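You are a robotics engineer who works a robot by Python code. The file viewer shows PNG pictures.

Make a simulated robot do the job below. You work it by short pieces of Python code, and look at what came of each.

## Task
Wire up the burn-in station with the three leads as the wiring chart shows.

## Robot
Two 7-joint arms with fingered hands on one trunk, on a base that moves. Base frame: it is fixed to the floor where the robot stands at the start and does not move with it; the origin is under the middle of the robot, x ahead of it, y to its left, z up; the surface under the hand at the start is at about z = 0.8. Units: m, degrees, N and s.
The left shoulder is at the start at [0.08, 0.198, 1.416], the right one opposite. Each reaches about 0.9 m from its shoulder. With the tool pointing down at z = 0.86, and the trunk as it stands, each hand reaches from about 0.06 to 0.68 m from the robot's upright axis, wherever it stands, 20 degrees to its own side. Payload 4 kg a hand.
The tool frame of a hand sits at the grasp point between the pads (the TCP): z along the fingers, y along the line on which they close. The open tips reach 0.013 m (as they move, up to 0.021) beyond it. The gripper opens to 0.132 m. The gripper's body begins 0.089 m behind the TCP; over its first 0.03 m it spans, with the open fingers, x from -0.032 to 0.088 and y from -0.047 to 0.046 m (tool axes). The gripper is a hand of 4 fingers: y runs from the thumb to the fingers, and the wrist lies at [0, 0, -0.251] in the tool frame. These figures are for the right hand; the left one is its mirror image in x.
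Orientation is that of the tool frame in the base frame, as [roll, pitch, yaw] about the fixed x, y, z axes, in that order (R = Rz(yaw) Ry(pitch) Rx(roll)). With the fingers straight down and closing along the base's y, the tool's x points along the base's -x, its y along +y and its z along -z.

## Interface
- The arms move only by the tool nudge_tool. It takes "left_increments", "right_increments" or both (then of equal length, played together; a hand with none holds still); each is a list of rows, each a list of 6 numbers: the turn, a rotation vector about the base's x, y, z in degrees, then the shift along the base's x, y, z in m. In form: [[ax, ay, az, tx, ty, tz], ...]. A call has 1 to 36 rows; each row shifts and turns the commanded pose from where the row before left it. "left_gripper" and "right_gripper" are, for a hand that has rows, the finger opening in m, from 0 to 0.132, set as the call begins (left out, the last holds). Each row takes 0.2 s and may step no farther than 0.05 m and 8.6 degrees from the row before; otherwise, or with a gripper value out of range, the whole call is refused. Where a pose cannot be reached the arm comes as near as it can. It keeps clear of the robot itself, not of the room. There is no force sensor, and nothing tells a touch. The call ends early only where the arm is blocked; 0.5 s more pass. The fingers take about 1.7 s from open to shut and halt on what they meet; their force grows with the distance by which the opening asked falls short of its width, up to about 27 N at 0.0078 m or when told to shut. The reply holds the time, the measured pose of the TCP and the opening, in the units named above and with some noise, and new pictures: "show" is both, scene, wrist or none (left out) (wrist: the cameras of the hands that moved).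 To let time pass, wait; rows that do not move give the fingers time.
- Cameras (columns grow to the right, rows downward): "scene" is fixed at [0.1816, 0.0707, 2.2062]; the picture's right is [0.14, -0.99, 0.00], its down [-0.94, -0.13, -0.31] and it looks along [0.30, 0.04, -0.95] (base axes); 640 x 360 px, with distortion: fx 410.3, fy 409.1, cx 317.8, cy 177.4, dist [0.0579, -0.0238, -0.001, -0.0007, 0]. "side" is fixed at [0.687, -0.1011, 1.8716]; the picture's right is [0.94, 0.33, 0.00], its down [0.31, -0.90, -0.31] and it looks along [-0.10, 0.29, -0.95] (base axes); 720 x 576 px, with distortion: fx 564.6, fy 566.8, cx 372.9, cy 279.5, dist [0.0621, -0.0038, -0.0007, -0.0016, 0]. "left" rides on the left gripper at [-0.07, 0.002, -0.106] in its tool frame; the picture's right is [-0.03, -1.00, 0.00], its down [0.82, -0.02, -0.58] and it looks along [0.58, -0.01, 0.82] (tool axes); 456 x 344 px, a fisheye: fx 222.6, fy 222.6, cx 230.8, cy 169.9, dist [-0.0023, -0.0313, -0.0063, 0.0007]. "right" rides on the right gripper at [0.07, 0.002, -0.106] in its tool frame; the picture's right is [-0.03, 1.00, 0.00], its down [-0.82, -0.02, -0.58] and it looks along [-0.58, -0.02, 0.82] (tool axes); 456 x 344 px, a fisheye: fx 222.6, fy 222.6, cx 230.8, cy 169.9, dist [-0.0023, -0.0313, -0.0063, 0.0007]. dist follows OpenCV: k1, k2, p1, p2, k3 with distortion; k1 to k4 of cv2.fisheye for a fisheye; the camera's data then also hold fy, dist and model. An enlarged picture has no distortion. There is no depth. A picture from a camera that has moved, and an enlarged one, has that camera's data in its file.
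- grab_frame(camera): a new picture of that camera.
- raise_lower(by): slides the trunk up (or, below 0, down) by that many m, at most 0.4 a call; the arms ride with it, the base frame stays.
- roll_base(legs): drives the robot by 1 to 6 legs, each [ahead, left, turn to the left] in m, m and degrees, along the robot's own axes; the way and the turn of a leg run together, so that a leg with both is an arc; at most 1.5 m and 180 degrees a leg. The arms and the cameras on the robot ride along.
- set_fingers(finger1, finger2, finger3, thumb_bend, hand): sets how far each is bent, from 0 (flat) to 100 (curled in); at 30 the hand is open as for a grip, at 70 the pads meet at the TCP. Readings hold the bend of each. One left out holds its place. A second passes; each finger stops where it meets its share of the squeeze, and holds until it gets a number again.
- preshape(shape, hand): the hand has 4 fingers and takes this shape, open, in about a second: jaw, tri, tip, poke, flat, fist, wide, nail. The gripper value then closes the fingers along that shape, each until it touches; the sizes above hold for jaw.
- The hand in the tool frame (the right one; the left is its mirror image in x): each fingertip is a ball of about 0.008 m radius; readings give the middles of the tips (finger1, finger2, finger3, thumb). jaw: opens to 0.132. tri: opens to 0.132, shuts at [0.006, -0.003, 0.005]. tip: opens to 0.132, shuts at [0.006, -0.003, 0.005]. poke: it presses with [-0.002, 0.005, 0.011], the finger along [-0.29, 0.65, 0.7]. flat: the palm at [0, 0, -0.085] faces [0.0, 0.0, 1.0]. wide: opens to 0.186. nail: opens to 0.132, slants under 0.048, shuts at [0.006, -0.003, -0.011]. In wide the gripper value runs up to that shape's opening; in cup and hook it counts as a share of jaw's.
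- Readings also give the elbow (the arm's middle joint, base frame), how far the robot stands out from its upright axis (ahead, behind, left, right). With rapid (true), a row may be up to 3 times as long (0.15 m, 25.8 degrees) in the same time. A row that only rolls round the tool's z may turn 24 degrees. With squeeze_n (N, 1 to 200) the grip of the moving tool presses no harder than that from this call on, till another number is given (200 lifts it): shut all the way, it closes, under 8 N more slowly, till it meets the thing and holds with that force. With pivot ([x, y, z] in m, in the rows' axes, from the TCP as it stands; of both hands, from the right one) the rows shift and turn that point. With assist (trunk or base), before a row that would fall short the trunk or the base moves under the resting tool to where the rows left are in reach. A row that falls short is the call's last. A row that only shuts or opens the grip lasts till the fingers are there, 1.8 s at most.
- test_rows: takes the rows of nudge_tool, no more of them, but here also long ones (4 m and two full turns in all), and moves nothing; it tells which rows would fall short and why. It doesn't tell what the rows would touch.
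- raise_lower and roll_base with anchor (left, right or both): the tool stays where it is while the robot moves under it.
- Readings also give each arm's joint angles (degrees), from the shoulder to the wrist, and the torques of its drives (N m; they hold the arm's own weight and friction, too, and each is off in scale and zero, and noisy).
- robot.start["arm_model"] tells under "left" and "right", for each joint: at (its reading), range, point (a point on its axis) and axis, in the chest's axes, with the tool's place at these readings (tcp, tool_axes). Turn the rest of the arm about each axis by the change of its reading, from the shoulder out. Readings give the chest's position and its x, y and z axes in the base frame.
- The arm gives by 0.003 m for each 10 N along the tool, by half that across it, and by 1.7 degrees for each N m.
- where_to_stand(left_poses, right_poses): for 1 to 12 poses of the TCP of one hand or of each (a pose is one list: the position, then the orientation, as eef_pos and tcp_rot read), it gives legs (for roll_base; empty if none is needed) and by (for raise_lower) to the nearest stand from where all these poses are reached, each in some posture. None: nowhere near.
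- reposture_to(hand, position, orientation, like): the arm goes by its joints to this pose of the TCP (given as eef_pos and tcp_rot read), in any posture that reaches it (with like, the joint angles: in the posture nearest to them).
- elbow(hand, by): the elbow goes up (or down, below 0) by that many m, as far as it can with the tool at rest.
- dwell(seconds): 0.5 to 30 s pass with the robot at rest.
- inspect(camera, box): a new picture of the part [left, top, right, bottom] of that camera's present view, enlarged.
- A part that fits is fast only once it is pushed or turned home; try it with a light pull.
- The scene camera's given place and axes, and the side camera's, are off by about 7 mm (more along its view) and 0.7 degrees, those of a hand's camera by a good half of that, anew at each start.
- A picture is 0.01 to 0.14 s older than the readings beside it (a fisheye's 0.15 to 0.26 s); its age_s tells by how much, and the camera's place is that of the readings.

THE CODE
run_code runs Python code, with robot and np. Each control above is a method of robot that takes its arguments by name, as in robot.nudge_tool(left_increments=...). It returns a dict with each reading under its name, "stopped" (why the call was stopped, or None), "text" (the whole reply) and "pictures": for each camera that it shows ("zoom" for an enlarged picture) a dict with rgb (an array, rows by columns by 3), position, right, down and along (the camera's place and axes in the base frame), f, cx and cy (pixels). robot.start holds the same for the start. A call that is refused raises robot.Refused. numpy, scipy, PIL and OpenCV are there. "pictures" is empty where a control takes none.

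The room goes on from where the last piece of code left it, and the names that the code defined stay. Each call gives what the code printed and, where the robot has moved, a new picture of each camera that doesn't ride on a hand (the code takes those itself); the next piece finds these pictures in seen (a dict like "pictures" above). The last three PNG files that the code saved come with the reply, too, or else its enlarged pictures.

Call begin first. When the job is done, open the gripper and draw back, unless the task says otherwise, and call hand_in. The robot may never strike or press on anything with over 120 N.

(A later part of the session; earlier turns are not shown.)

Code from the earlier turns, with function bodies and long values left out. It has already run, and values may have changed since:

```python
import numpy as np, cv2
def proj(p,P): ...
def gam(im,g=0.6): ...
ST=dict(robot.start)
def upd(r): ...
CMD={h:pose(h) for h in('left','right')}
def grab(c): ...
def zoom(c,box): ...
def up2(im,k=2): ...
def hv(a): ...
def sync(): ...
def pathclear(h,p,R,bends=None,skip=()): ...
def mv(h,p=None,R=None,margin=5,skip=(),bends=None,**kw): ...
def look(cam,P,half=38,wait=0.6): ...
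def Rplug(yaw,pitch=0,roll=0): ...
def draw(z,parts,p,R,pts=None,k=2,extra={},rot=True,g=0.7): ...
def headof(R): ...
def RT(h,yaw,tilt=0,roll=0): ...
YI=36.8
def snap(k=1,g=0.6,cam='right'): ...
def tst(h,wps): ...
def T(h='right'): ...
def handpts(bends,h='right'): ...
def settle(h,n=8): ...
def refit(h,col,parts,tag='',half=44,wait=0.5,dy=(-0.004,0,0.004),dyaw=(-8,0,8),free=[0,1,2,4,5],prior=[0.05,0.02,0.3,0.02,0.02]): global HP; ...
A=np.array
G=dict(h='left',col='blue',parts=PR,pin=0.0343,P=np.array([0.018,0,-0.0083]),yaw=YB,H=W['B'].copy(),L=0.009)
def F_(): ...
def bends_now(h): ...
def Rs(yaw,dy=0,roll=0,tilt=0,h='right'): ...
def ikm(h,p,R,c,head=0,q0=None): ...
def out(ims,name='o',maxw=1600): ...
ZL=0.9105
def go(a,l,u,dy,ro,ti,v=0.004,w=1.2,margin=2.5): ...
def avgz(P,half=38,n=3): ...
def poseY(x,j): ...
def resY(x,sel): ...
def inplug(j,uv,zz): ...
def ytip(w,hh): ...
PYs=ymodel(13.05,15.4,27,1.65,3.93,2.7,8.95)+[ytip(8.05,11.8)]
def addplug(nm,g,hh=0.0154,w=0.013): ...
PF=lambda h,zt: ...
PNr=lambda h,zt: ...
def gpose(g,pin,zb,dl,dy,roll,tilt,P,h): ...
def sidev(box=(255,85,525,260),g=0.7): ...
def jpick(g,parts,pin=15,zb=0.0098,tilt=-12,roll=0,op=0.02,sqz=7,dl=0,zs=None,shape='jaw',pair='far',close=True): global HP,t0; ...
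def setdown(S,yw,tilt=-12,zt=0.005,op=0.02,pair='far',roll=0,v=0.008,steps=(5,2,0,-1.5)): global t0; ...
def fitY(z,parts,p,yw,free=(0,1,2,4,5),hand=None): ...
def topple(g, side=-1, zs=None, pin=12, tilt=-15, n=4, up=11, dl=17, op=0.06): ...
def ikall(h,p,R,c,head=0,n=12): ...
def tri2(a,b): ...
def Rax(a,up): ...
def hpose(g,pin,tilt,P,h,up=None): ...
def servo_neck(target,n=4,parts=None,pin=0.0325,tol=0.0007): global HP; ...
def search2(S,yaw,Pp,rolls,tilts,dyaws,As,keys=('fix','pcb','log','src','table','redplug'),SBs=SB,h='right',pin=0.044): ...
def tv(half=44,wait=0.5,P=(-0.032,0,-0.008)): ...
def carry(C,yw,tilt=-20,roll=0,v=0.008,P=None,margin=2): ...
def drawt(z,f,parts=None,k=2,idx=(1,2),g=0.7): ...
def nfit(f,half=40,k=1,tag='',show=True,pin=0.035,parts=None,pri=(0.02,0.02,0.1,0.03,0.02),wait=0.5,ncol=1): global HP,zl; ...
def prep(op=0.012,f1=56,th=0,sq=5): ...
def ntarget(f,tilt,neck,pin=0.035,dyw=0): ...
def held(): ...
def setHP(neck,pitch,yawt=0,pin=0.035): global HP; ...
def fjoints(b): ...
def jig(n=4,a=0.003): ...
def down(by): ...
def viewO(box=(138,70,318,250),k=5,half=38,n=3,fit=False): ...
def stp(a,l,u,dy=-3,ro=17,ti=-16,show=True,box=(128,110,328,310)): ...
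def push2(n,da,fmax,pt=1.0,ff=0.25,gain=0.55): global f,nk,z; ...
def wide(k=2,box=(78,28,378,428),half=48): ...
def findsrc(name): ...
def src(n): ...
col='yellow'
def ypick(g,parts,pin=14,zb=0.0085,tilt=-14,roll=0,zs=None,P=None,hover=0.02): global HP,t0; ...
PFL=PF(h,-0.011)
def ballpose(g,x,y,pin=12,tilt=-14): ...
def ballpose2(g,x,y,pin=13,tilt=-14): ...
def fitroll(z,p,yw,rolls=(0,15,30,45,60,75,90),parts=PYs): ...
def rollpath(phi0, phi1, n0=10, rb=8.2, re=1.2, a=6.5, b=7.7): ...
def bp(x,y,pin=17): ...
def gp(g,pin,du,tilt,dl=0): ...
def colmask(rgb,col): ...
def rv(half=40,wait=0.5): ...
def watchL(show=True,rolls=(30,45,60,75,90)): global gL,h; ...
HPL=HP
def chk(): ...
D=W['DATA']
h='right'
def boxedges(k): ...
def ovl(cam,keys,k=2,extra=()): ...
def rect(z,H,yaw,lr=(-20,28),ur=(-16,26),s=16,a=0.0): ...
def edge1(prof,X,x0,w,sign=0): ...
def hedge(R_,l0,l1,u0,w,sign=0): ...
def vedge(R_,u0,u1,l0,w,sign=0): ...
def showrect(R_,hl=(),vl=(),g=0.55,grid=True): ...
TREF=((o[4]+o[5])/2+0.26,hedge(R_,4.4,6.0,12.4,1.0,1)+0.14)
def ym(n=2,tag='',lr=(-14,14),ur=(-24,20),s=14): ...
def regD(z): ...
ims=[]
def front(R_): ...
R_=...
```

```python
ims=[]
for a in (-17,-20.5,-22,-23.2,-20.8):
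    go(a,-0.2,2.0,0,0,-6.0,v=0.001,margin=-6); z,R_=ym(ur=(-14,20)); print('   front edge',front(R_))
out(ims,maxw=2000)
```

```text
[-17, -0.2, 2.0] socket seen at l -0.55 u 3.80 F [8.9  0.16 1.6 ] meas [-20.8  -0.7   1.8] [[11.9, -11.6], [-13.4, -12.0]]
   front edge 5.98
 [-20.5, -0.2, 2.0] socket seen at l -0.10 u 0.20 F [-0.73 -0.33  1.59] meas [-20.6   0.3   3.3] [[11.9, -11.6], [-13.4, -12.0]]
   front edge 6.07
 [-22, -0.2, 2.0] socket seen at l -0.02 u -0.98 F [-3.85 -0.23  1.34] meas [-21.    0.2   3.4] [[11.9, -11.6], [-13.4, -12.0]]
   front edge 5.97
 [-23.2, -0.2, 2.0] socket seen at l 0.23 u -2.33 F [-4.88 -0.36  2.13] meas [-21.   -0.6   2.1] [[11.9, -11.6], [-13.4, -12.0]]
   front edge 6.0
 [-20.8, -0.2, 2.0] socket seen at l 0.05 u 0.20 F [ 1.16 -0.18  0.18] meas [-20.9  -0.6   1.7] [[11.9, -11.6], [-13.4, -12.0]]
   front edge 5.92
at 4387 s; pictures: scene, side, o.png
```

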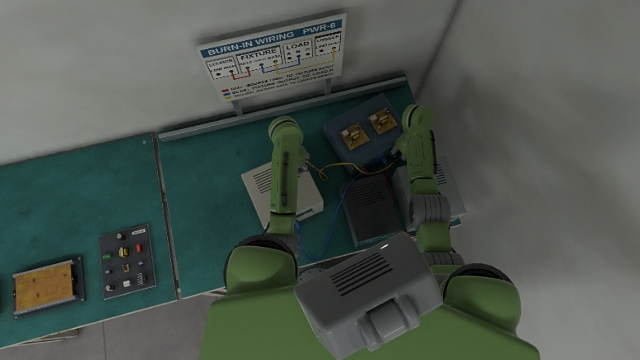

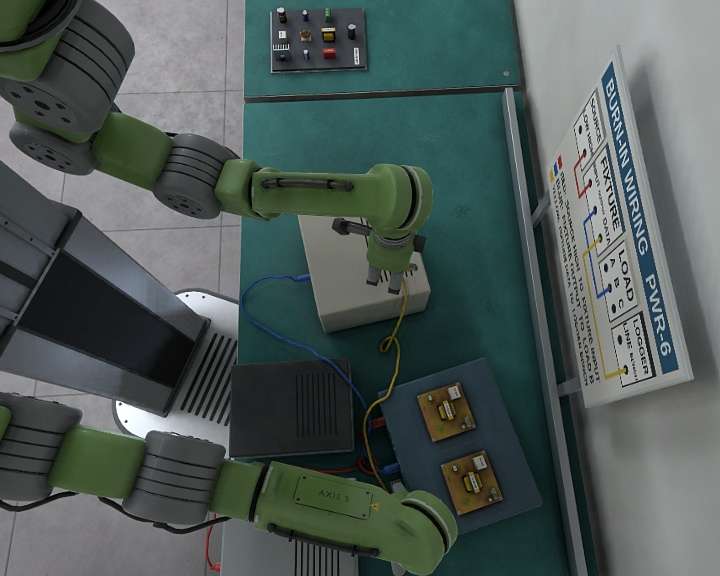

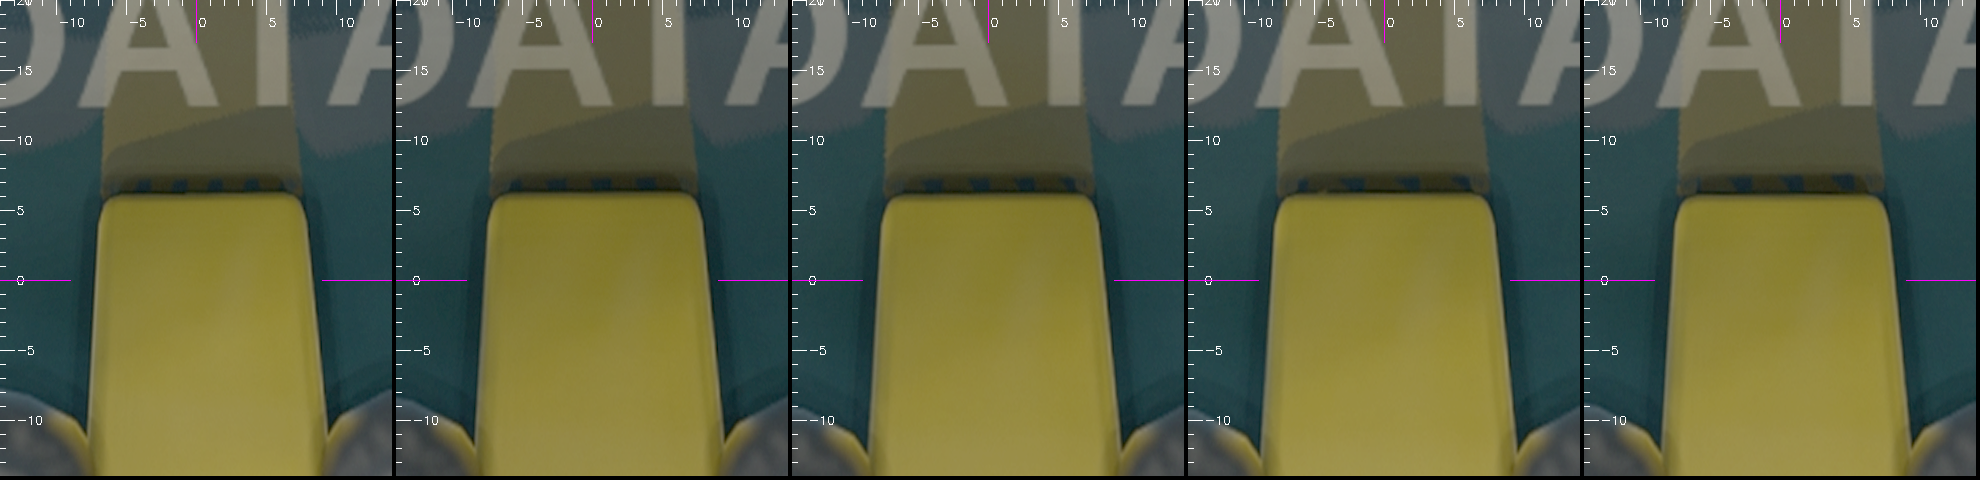

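```python
ims=[]
upd(robot.set_fingers(finger2=60,hand=h)); print(settle(h),F_())
z,R_=ym(ur=(-14,20)); print('   front edge',front(R_)); ims.append(snap(1,0.6,h)); out(ims)
```

```text
[[17.8, -22.3, -44.6], [-18.8, 26.7, -0.6], [-17.9, -14.2, -11.5], [17.7, -98.2, -9.6]] [ 2.22 -1.46 -0.76]
 [-20.8, -0.2, 2.0] socket seen at l 0.97 u -0.78 F [ 2.09 -1.68 -0.8 ] meas [-20.7  -2.5   1.9] [[26.7, -0.6], [-14.2, -11.5]]
   front edge 5.44
at 4391 s; pictures: scene, side, o.png
```

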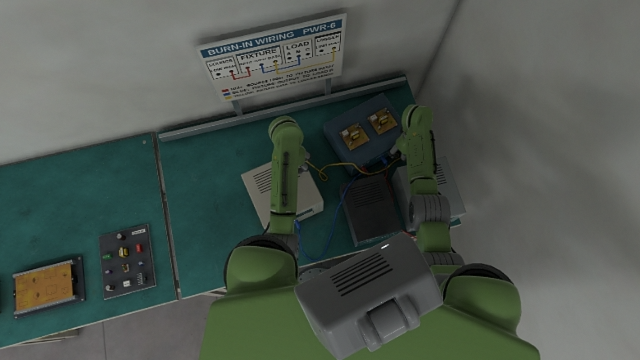

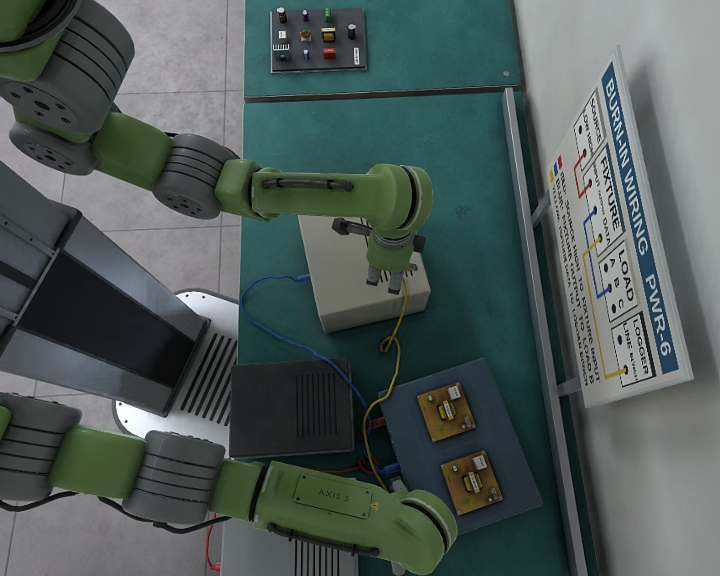

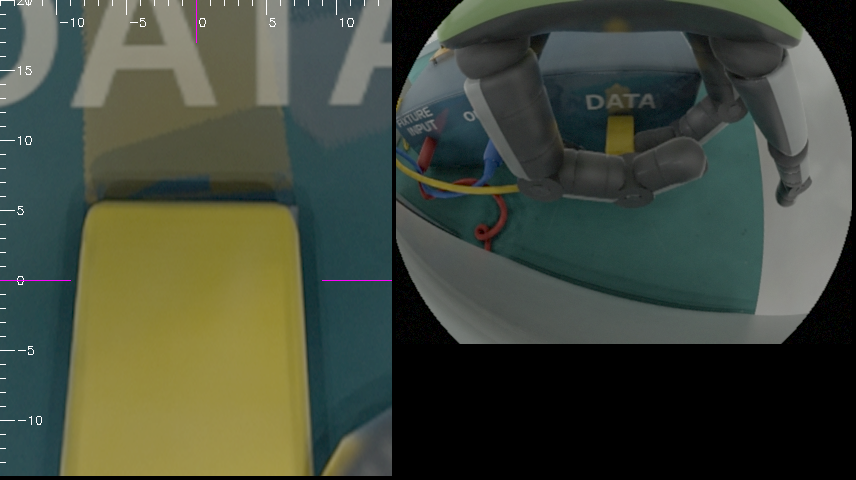

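```python
ims=[]
hpI=handpts(bends_now(h),h)
print(go(-21.5,5,2.0,0,0,-6.0,v=0.0015,margin=0)); z,R_=ym(ur=(-14,20)); print('   front edge',front(R_))
print(go(-23,5,26,0,0,-6.0,v=0.003,margin=0),F_()); z=avgz(G['H']-hv(YI)*0.012,44,2); ims.append(draw(z,None,None,None,k=1,g=0.55))
print(go(-32,5,60,0,0,-6.0,v=0.004,margin=2),F_()); ims.append(snap(1,0.6,h))
print(go(-35,5,125,0,0,-4.0,v=0.008,margin=2),F_()); ims.append(snap(1,0.6,h)); print(ST['right_joint angles'])
out(ims,maxw=1900)
```

```text
(5.9, 'fix', 'f2.0')
 [-21.5, 5, 2.0] socket seen at l -0.89 u 5.09 F [0.04 0.34 0.39] meas [-21.4   2.7   3.5] [[23.9, 4.7], [-11.6, -11.9]]
   front edge -1.37
(7.0, 'fix', 'f2.0') [ 0.46 -0.04  0.4 ]
(12.1, 'fix', 'f2.1') [0.12 0.35 0.13]
(22.0, 'src', 'f1.0') [-2.15 -1.65  1.31]
[-4.9, 14.0, 60.8, 28.0, 126.9, 135.4, 6.5]
at 4404 s; pictures: scene, side, o.png
```

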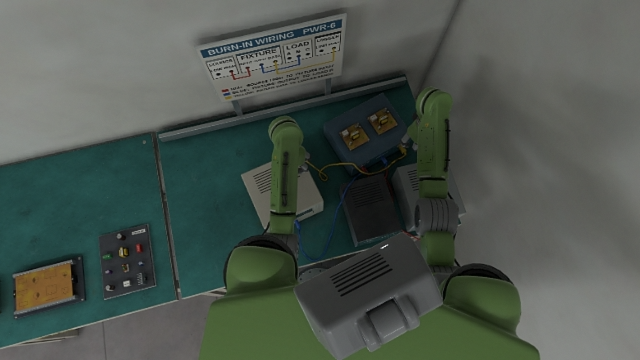

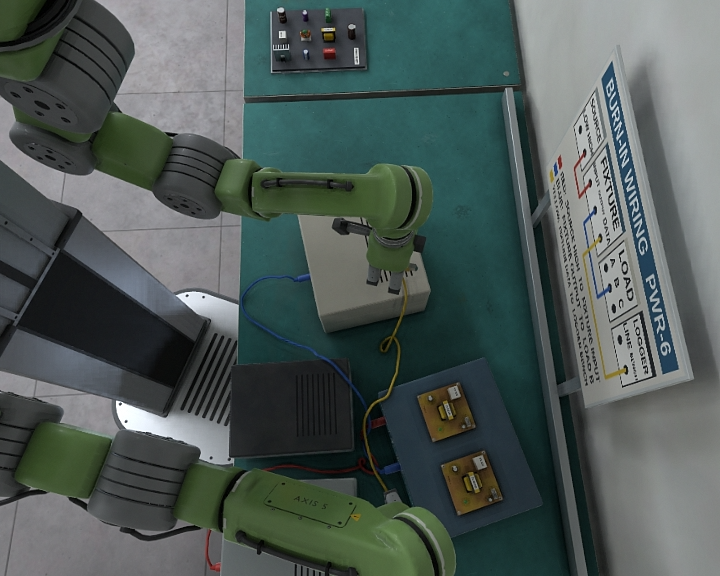

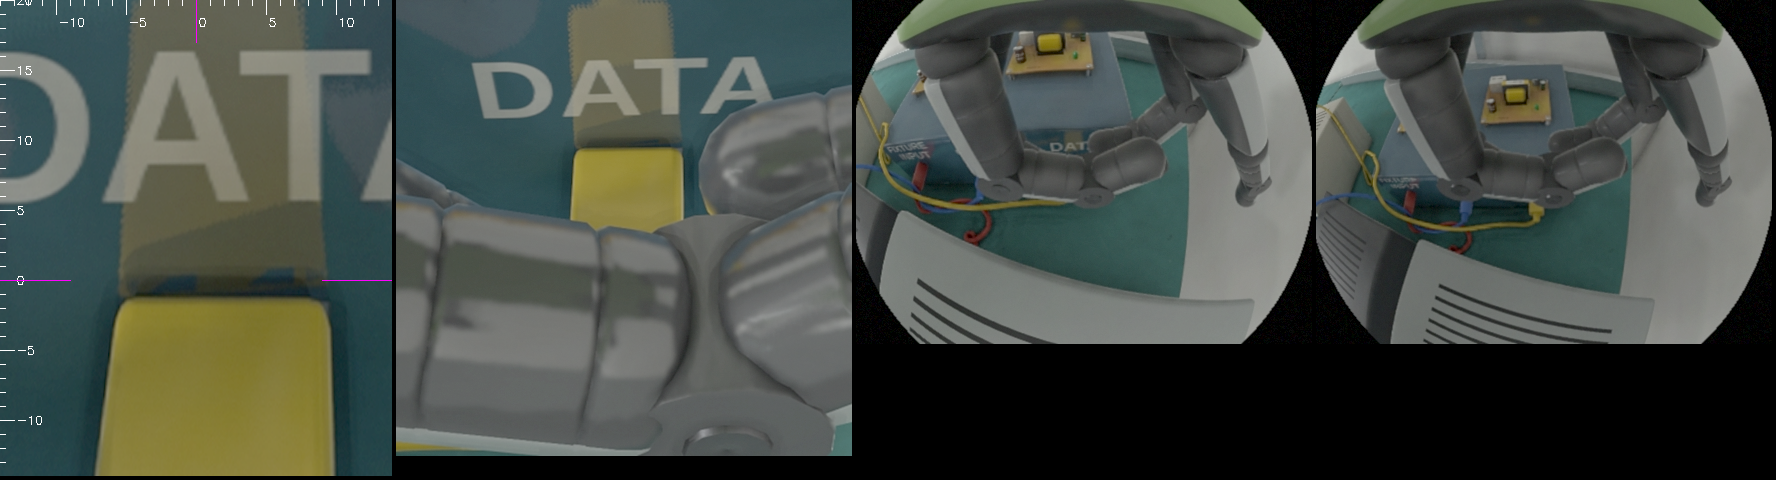

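```python
ims=[]; h='right'
r=upd(robot.raise_lower(by=0.05)); sync(); print(ST['chest position'],CMD['left'][0],CMD['right'][0])
upd(robot.preshape(shape='nail',hand=h)); settle(h); upd(robot.nudge_tool(right_increments=[[0]*6],right_gripper=0.034)); print(settle(h), T('left'))
R=Rs(20,0,0,10,h); p=A([0.64,-0.27,1.03]); print(tst(h,[(p,R)]),ikm(h,p,R,ST['chest position']),pathclear(h,p,R))
mv(h,p,R,step=0.015,ang=3,quiet=True); print(ST['right_joint angles'])
c=grab('side'); u,v=proj(c,D)[0]; print(u,v)
z=zoom('side',(int(u-70),int(v-75),int(u+50),int(v+21))); ims.append(gam(z['rgb'],0.7)); ims.append(snap(1,0.6,'left')); ims.append(snap(1,0.6,'right')); out(ims,maxw=1700)
```

```text
[0.1521, -0.005, 1.4023] [0.6033 0.2195 1.022 ] [ 0.7308 -0.1768  1.0106]
[[17.7, 25.3, -11.4], [-18.8, 25.1, -11.0], [-17.8, -25.3, -10.7], [18.1, -24.6, -11.3]] [[-17.3, 5.0, -8.8], [17.6, 12.7, -12.1], [18.2, -11.9, -12.0], [-18.1, -6.0, -10.4]]
every row is in reach (22, [12, -20, 70, 69, 130, 142, 5], 0.0) (86.1, 'src', 'f1.2')
[11.7, -25.8, 81.3, 58.9, 136.1, 134.0, 9.8]
412.34376690906805 509.75344771429104
at 4414 s; pictures: scene, side, o.png
```

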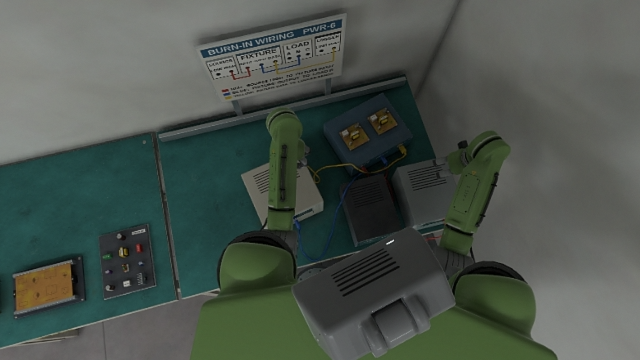

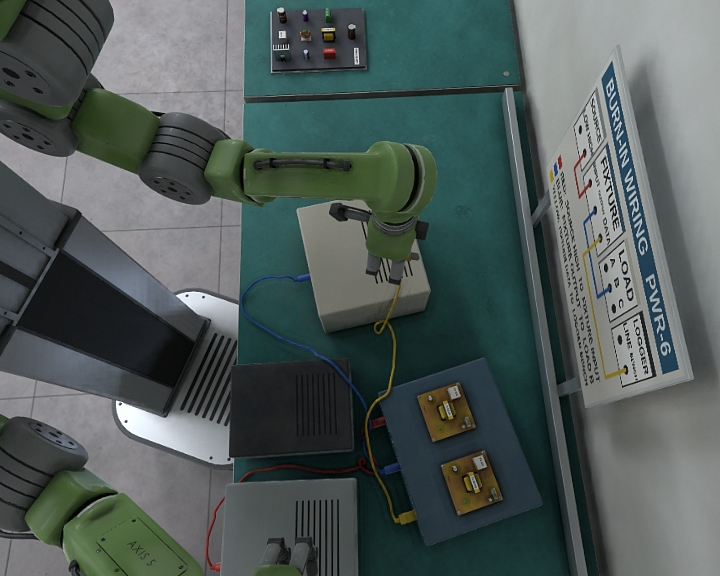

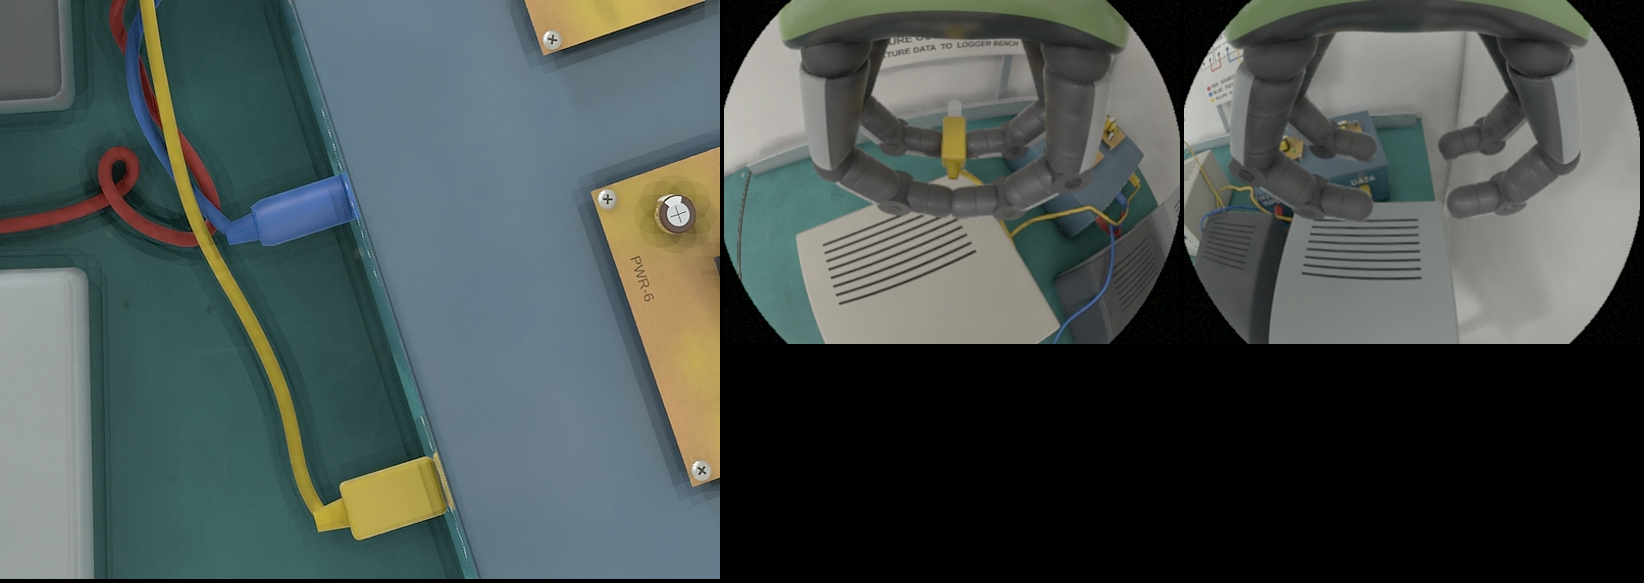

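```python
ims=[]; h='left'; HP=HPL
R=Rs(5,0,0,20,h); p=A([0.62,0.10,1.11])-R@PFL; print(tst(h,[(p,R)]),ikm(h,p,R,ST['chest position']))
carry([0.62,0.10,1.11],5,tilt=20,P=PFL,v=0.008); print(ST['left_joint angles']); ims.append(snap(1,0.6,'left'))
r=upd(robot.roll_base(legs=[[-0.10,0,0]])); print(r['stopped'],ST['robot x, y, heading']); sync(); ims.append(snap(1,0.6,'left')); ims.append(sidev((255,285,525,560)))
out(ims,maxw=1700)
```

```text
every row is in reach (19, [-18, -32, 74, 87, 49, -145, -13], 0.0)
[-18.7, -38.6, 83.8, 81.6, 43.9, -138.3, -17.0]
None [0.0461, -0.0091, -0.6]
at 4423 s; pictures: scene, side, o.png
```

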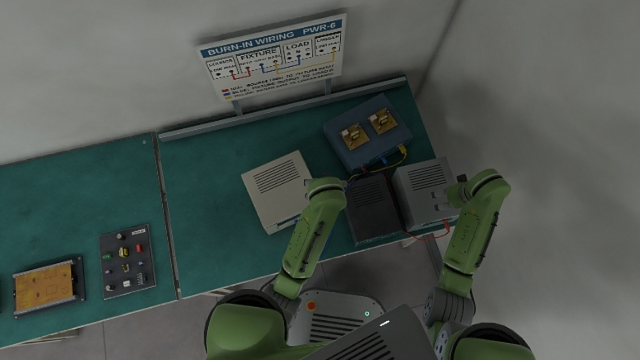

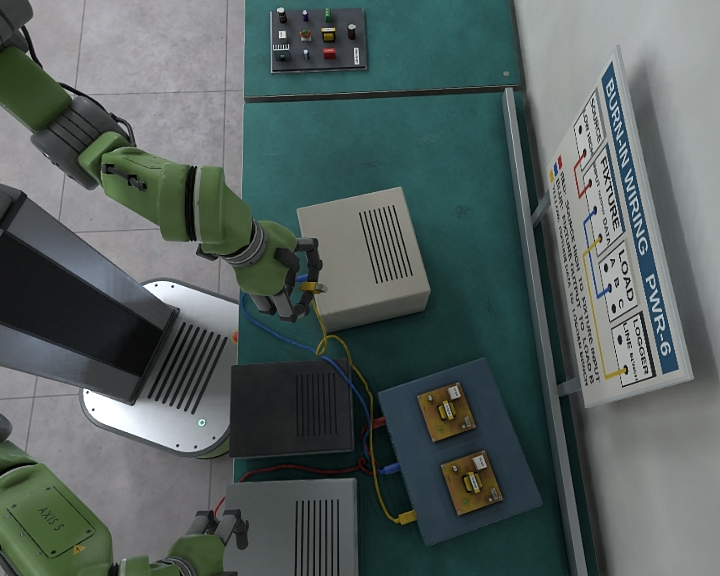

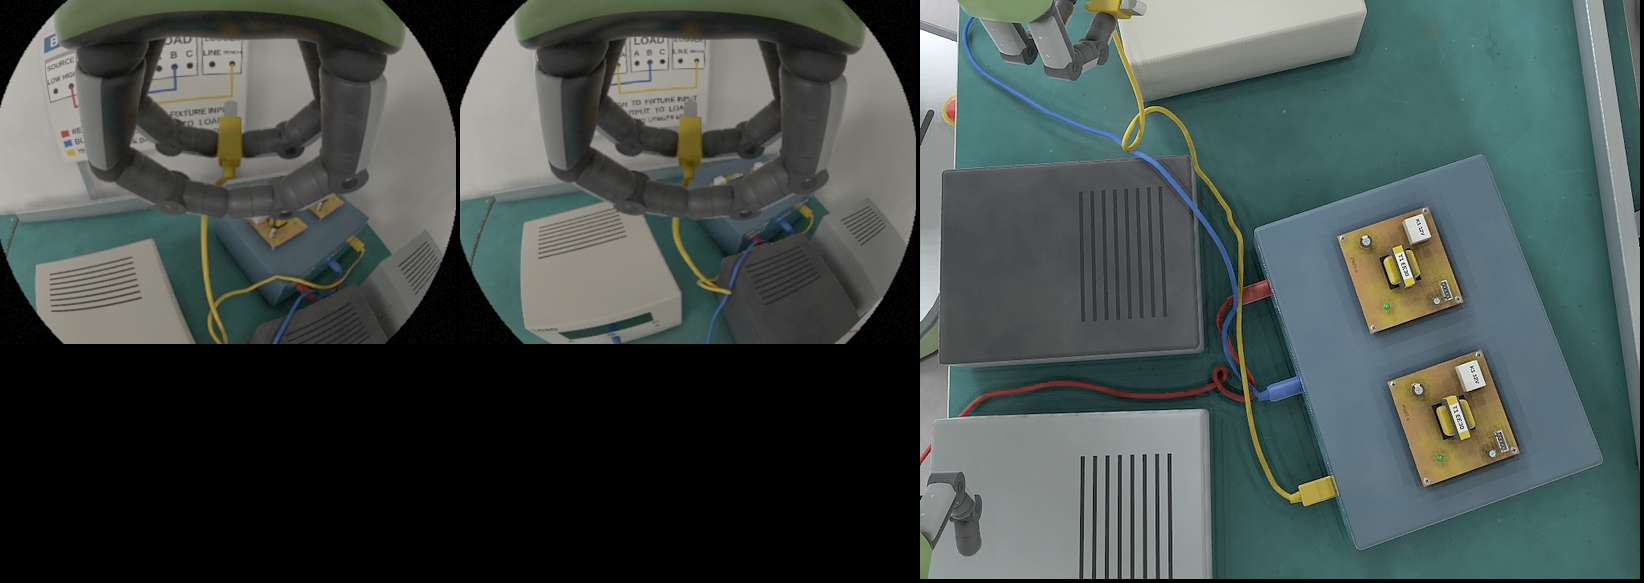

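```python
ims=[]
z=zoom('side',(275,265,395,385)); ims.append(gam(z['rgb'],0.7)); zs1=z
z=look('left',A([0.56,0.07,0.95]),70,0.5); ims.append(draw(z,None,None,None,k=1)); 
c=grab('right'); ims.append(up2(gam(c['rgb'],0.6),2)[::-1,::-1]); out(ims,maxw=2200)
```

```text
at 4424 s; pictures: scene, side
```

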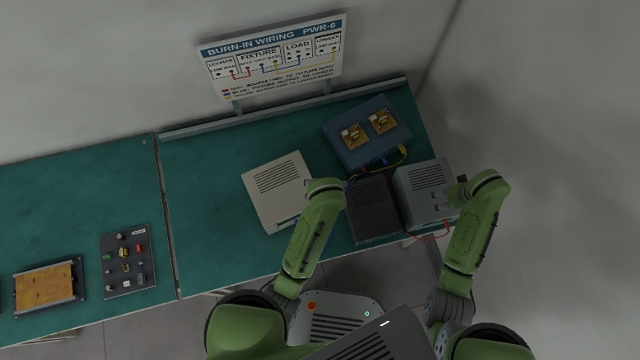

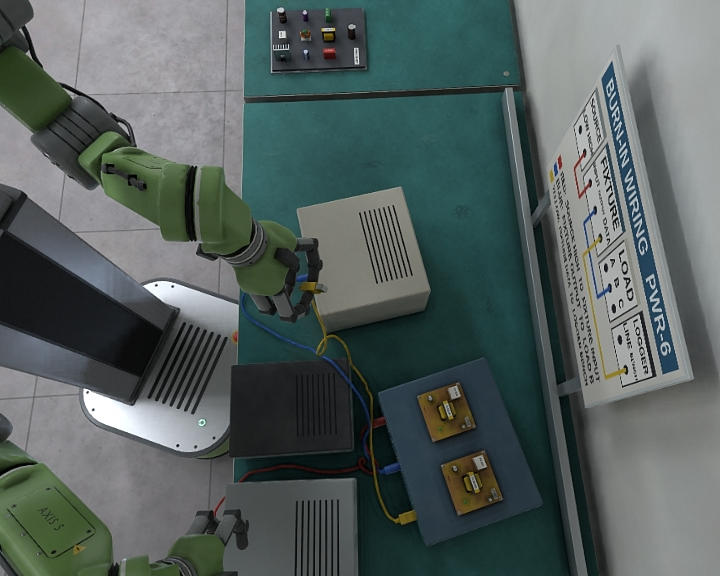

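```python
print([i.shape for i in ims]); out(ims[:2],'o1'); out(ims[2:],'o2')
```

```text
[(579, 720, 3), (456, 456, 3), (688, 912, 3)]
at 4424 s; pictures: o1.png, o2.png
```

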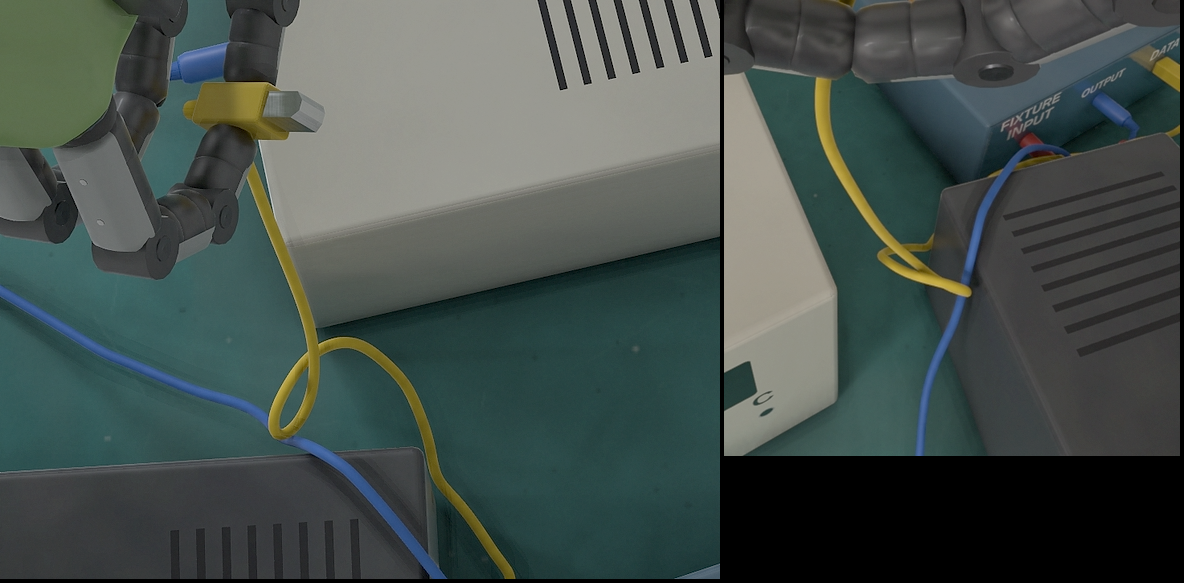

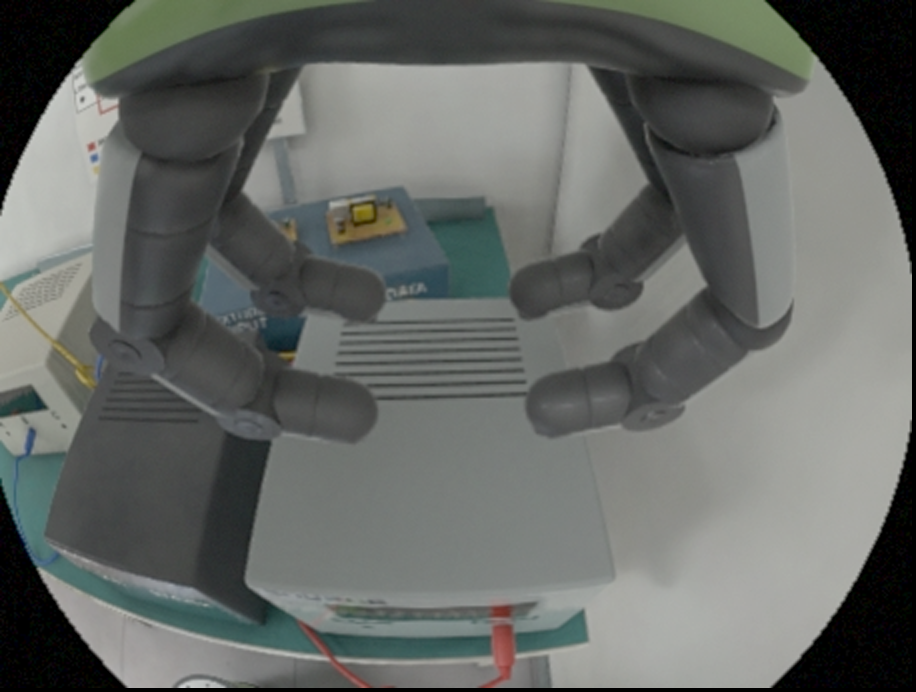

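```python
ims=[]; h='left'
for C,yw_,ti in (([0.62,0.06,1.19],-10,35),([0.60,-0.04,1.19],-20,35),([0.50,-0.08,1.12],-20,25)):
    R=Rs(yw_,0,0,ti,h); p=A(C)-R@PFL; print(tst(h,[(p,R)]),ikm(h,p,R,ST['chest position']))
carry([0.62,0.06,1.19],-10,tilt=35,P=PFL,v=0.008); print(ST['left_joint angles']); ims.append(sidev((255,285,525,560)))
carry([0.60,-0.04,1.19],-20,tilt=35,P=PFL,v=0.008); print(ST['left_joint angles']); ims.append(sidev((255,285,525,560)))
ims.append(snap(1,0.6,'left')); ims.append(snap(1,0.6,'right')); out(ims,maxw=1500)
```

```text
every row is in reach (31, [-17, -8, 62, 86, 45, -133, -36], 0.0)
every row is in reach (32, [-28, -5, 60, 83, 43, -131, -36], 0.0)
every row is in reach (26, [-41, -19, 66, 84, 43, -137, -21], 0.0)
[-17.0, -17.1, 75.7, 76.8, 39.7, -125.6, -40.6]
[-28.8, -13.3, 74.9, 72.7, 37.7, -124.1, -39.9]
at 4433 s; pictures: scene, side, o.png
```

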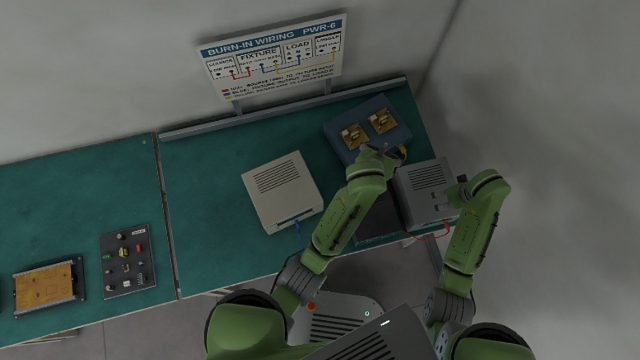

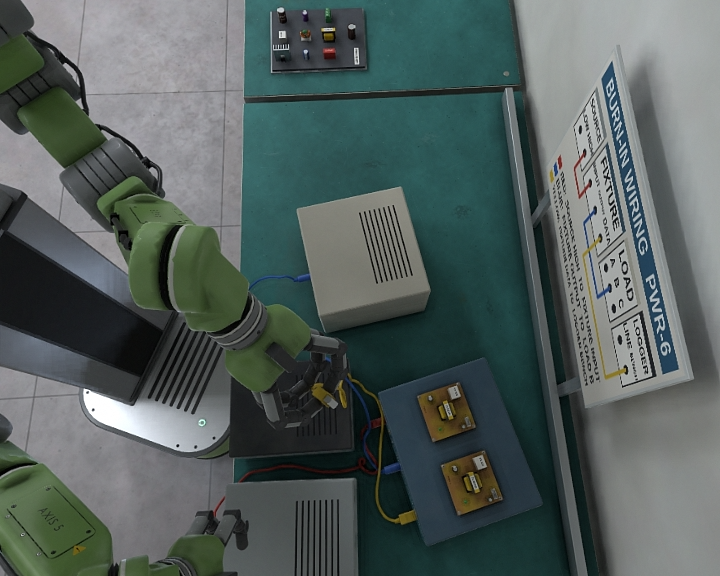

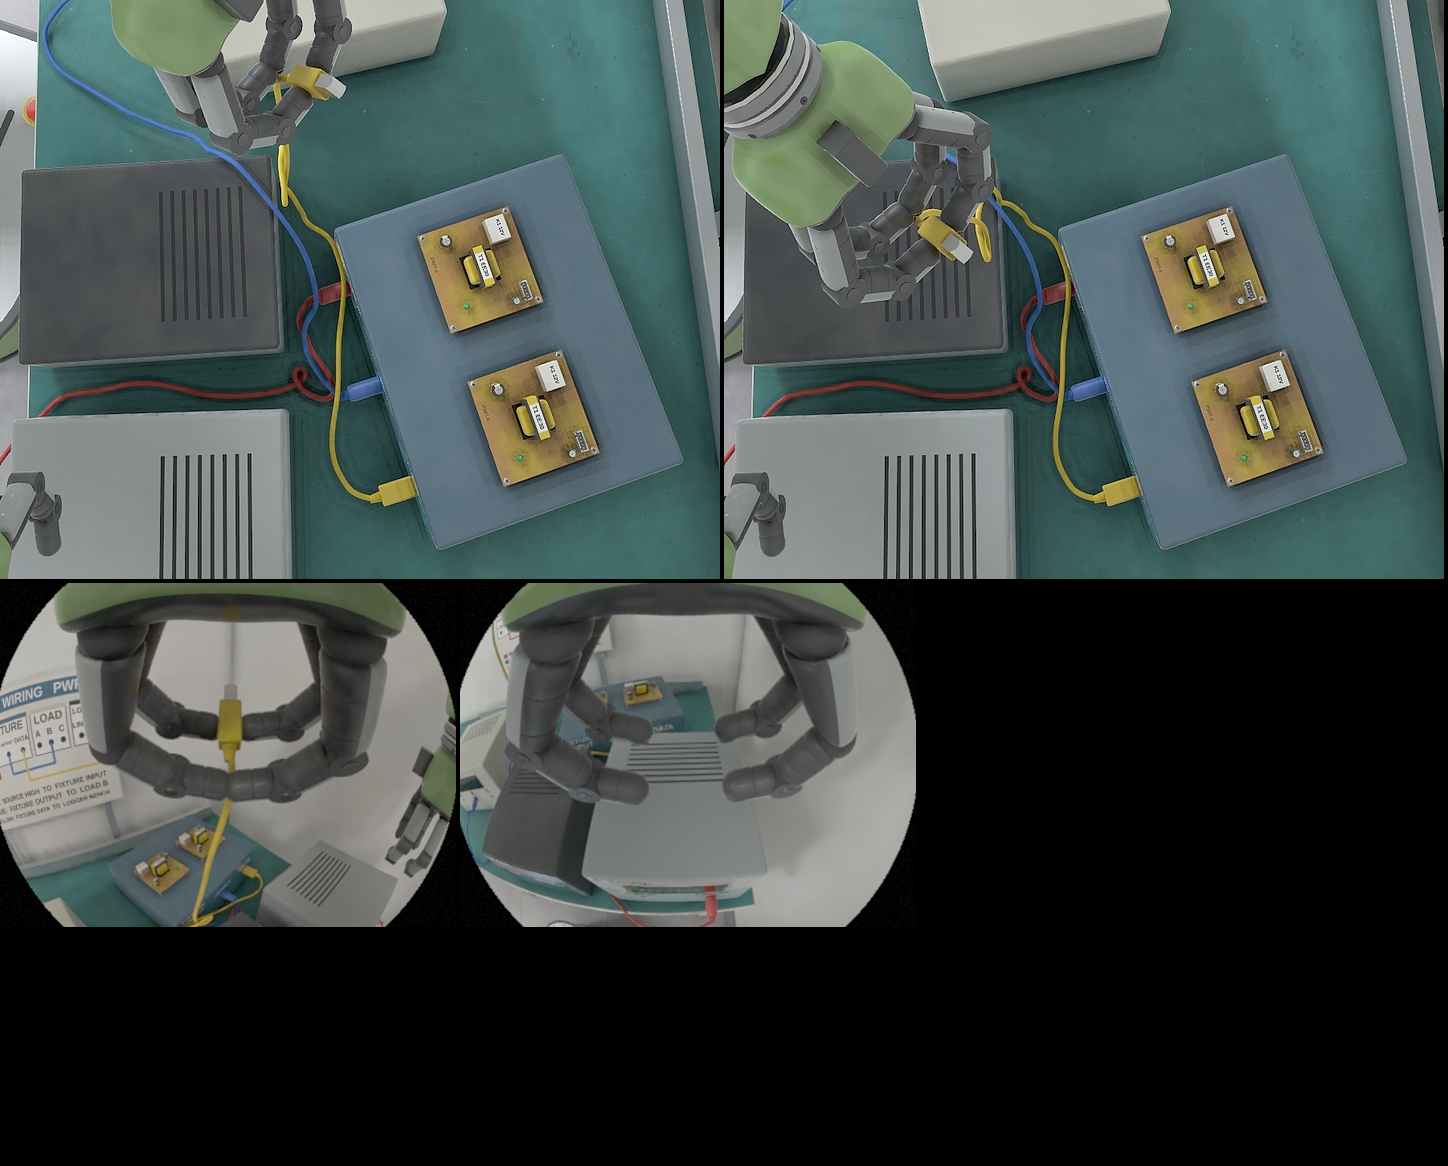

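```python
ims=[]; h='left'
r=upd(robot.roll_base(legs=[[-0.10,0,0]])); print(r['stopped'],ST['robot x, y, heading']); sync(); ims.append(sidev((205,285,475,560)))
for C,yw_,ti in (([0.45,-0.07,1.12],-20,20),([0.43,-0.08,1.03],-20,5),([0.47,-0.07,0.95],-20,-14)):
    R=Rs(yw_,0,0,ti,h); p=A(C)-R@PFL; print(tst(h,[(p,R)]),ikm(h,p,R,ST['chest position']))
print(CMD['right'][0])
out(ims,maxw=1500)
```

```text
None [-0.0488, -0.0046, -0.5]
every row is in reach (25, [-35, -9, 67, 69, 48, -139, -25], 0.0)
every row is in reach (27, [-35, -4, 66, 51, 50, -137, -24], 0.0)
every row is in reach (27, [-30, 30, 31, 33, 54, -136, -28], 0.0)
[ 0.4392 -0.2669  1.0334]
at 4436 s; pictures: scene, side, o.png
```

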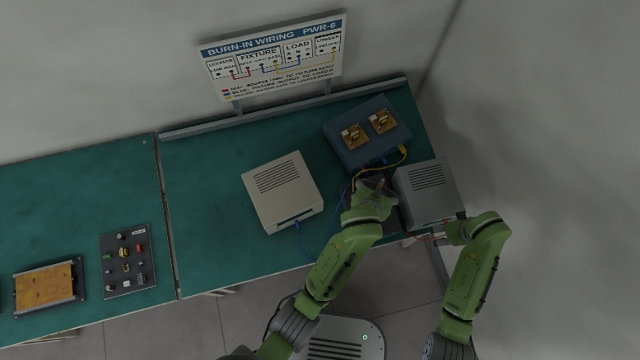

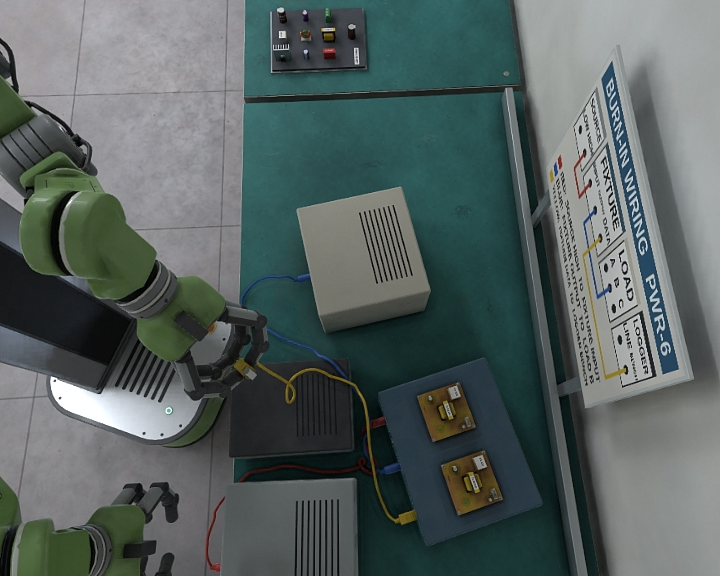

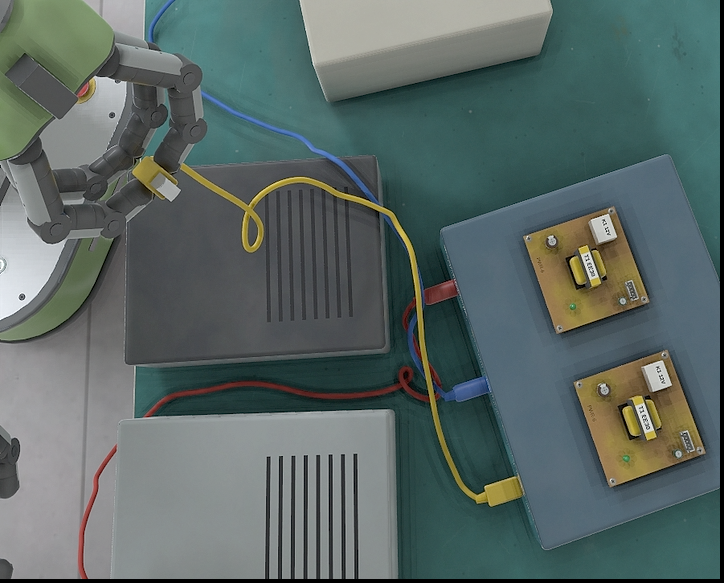

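```python
ims=[]; h='left'
for C,yw_,ti in (([0.46,-0.06,1.12],-45,20),([0.44,-0.07,1.03],-55,5),([0.47,-0.08,0.955],-55,-14)):
    carry(C,yw_,tilt=ti,P=PFL,v=0.008); print(ST['left_joint angles']); ims.append(snap(1,0.6,'left'))
HP=(A([0.0315,0.0001,-0.018]),RT('left',0).T@Rplug(0,28))
z,f=refit(h,col,PYs,'over logger',dy=(0,),dyaw=(0,),half=56); ims.append(snap(1,0.6,'right'))
out(ims,maxw=1500)
```

```text
[-26.4, -12.4, 75.4, 62.0, 56.1, -134.1, -55.6]
[-30.5, -4.8, 66.6, 50.3, 53.6, -136.7, -61.7]
[-33.1, 27.6, 38.8, 25.5, 43.5, -132.6, -63.4]
over logger  in tool: front mm [ 32.51   0.15 -16.27] axis [ 0.939 -0.002 -0.343] pitch(up+) 20.1 n 216 rms 0.07
     pz (np.float64(-10.96), np.float64(15.4)) tips [[17.6, 12.7, -12.1], [18.2, -11.9, -12.0]]
at 4448 s; pictures: scene, side, o.png
```

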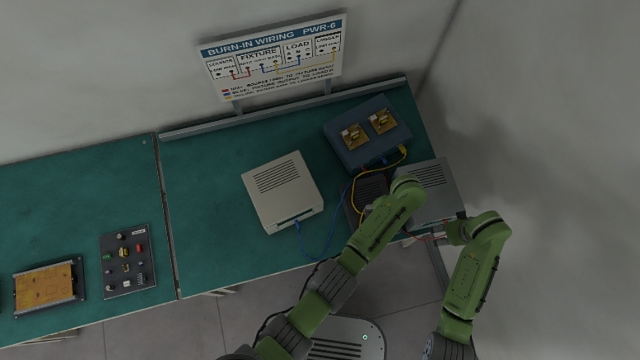

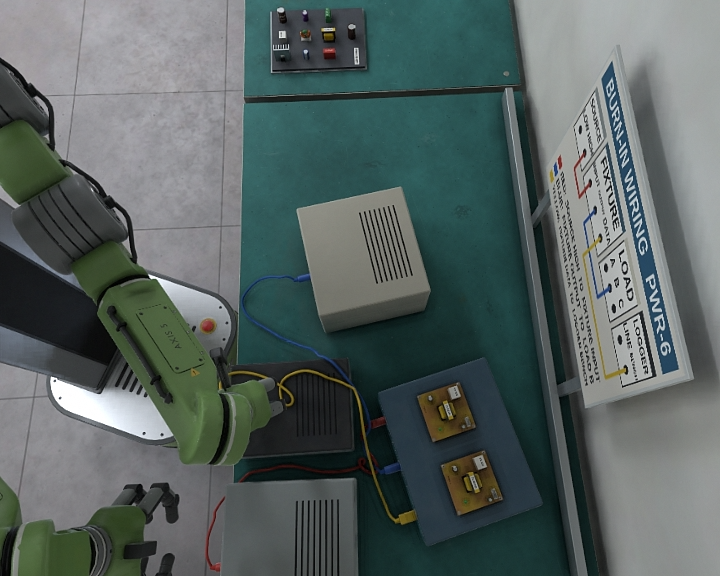

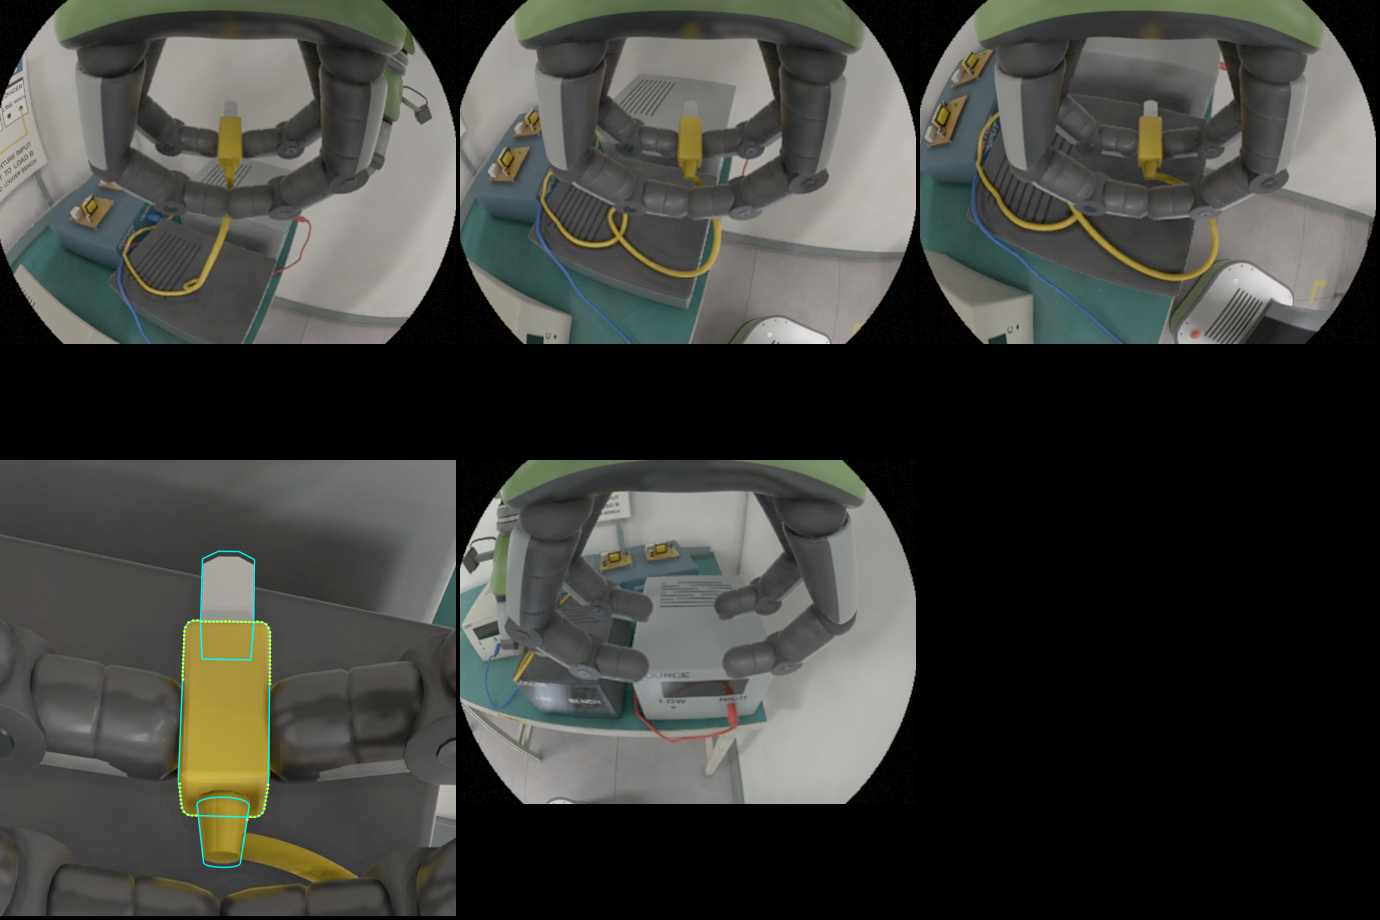

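```python
ims=[]; h='left'
r=upd(robot.raise_lower(by=-0.04,anchor='left')); sync(); print(ST['left_joint angles'],CMD['right'][0])
S=A([0.503,-0.078,ZL+0.0095])
carry(S+[0,0,0.025],-30,tilt=-16,P=PFL,v=0.005); print(ST['left_joint angles']); ims.append(snap(1,0.6,'left'))
setdown(S,-30,tilt=-16,zt=-0.011,op=None,steps=(6,3,1,0,-1))
z,f=refit(h,col,PYs,'down',dy=(0,),dyaw=(0,),half=56); print(np.round(f['p'],4),np.round(headof(f['R']),1)); ims.append(snap(1,0.6,h)); out(ims)
```

```text
[-33.1, 26.5, 43.5, 26.7, 49.7, -141.5, -57.5] [ 0.4413 -0.2673  0.992 ]
[-29.4, 42.7, 29.3, 16.4, 47.1, -130.9, -42.7]
recenter [-0.4 -0.  -1.3] [ 0.05 -0.49 -0.13] sd [0.7 0.9 0.1]
6 [-0.1  0.1  0.7]
3 [0.1 0.1 0.7]
1 [ 0.3 -0.  -0.2]
0 [ 0.1 -0.1  0.4]
-1 [-0.2  0.2  0.6]
down  in tool: front mm [ 32.52   0.14 -16.24] axis [ 0.94  -0.002 -0.343] pitch(up+) 20.0 n 218 rms 0.07
     pz (np.float64(-10.94), np.float64(15.5)) tips [[17.6, 12.7, -12.1], [18.2, -11.9, -12.0]]
[ 0.5163 -0.0858  0.92  ] [-29.9   4. ]
at 4464 s; pictures: scene, side, o.png
```

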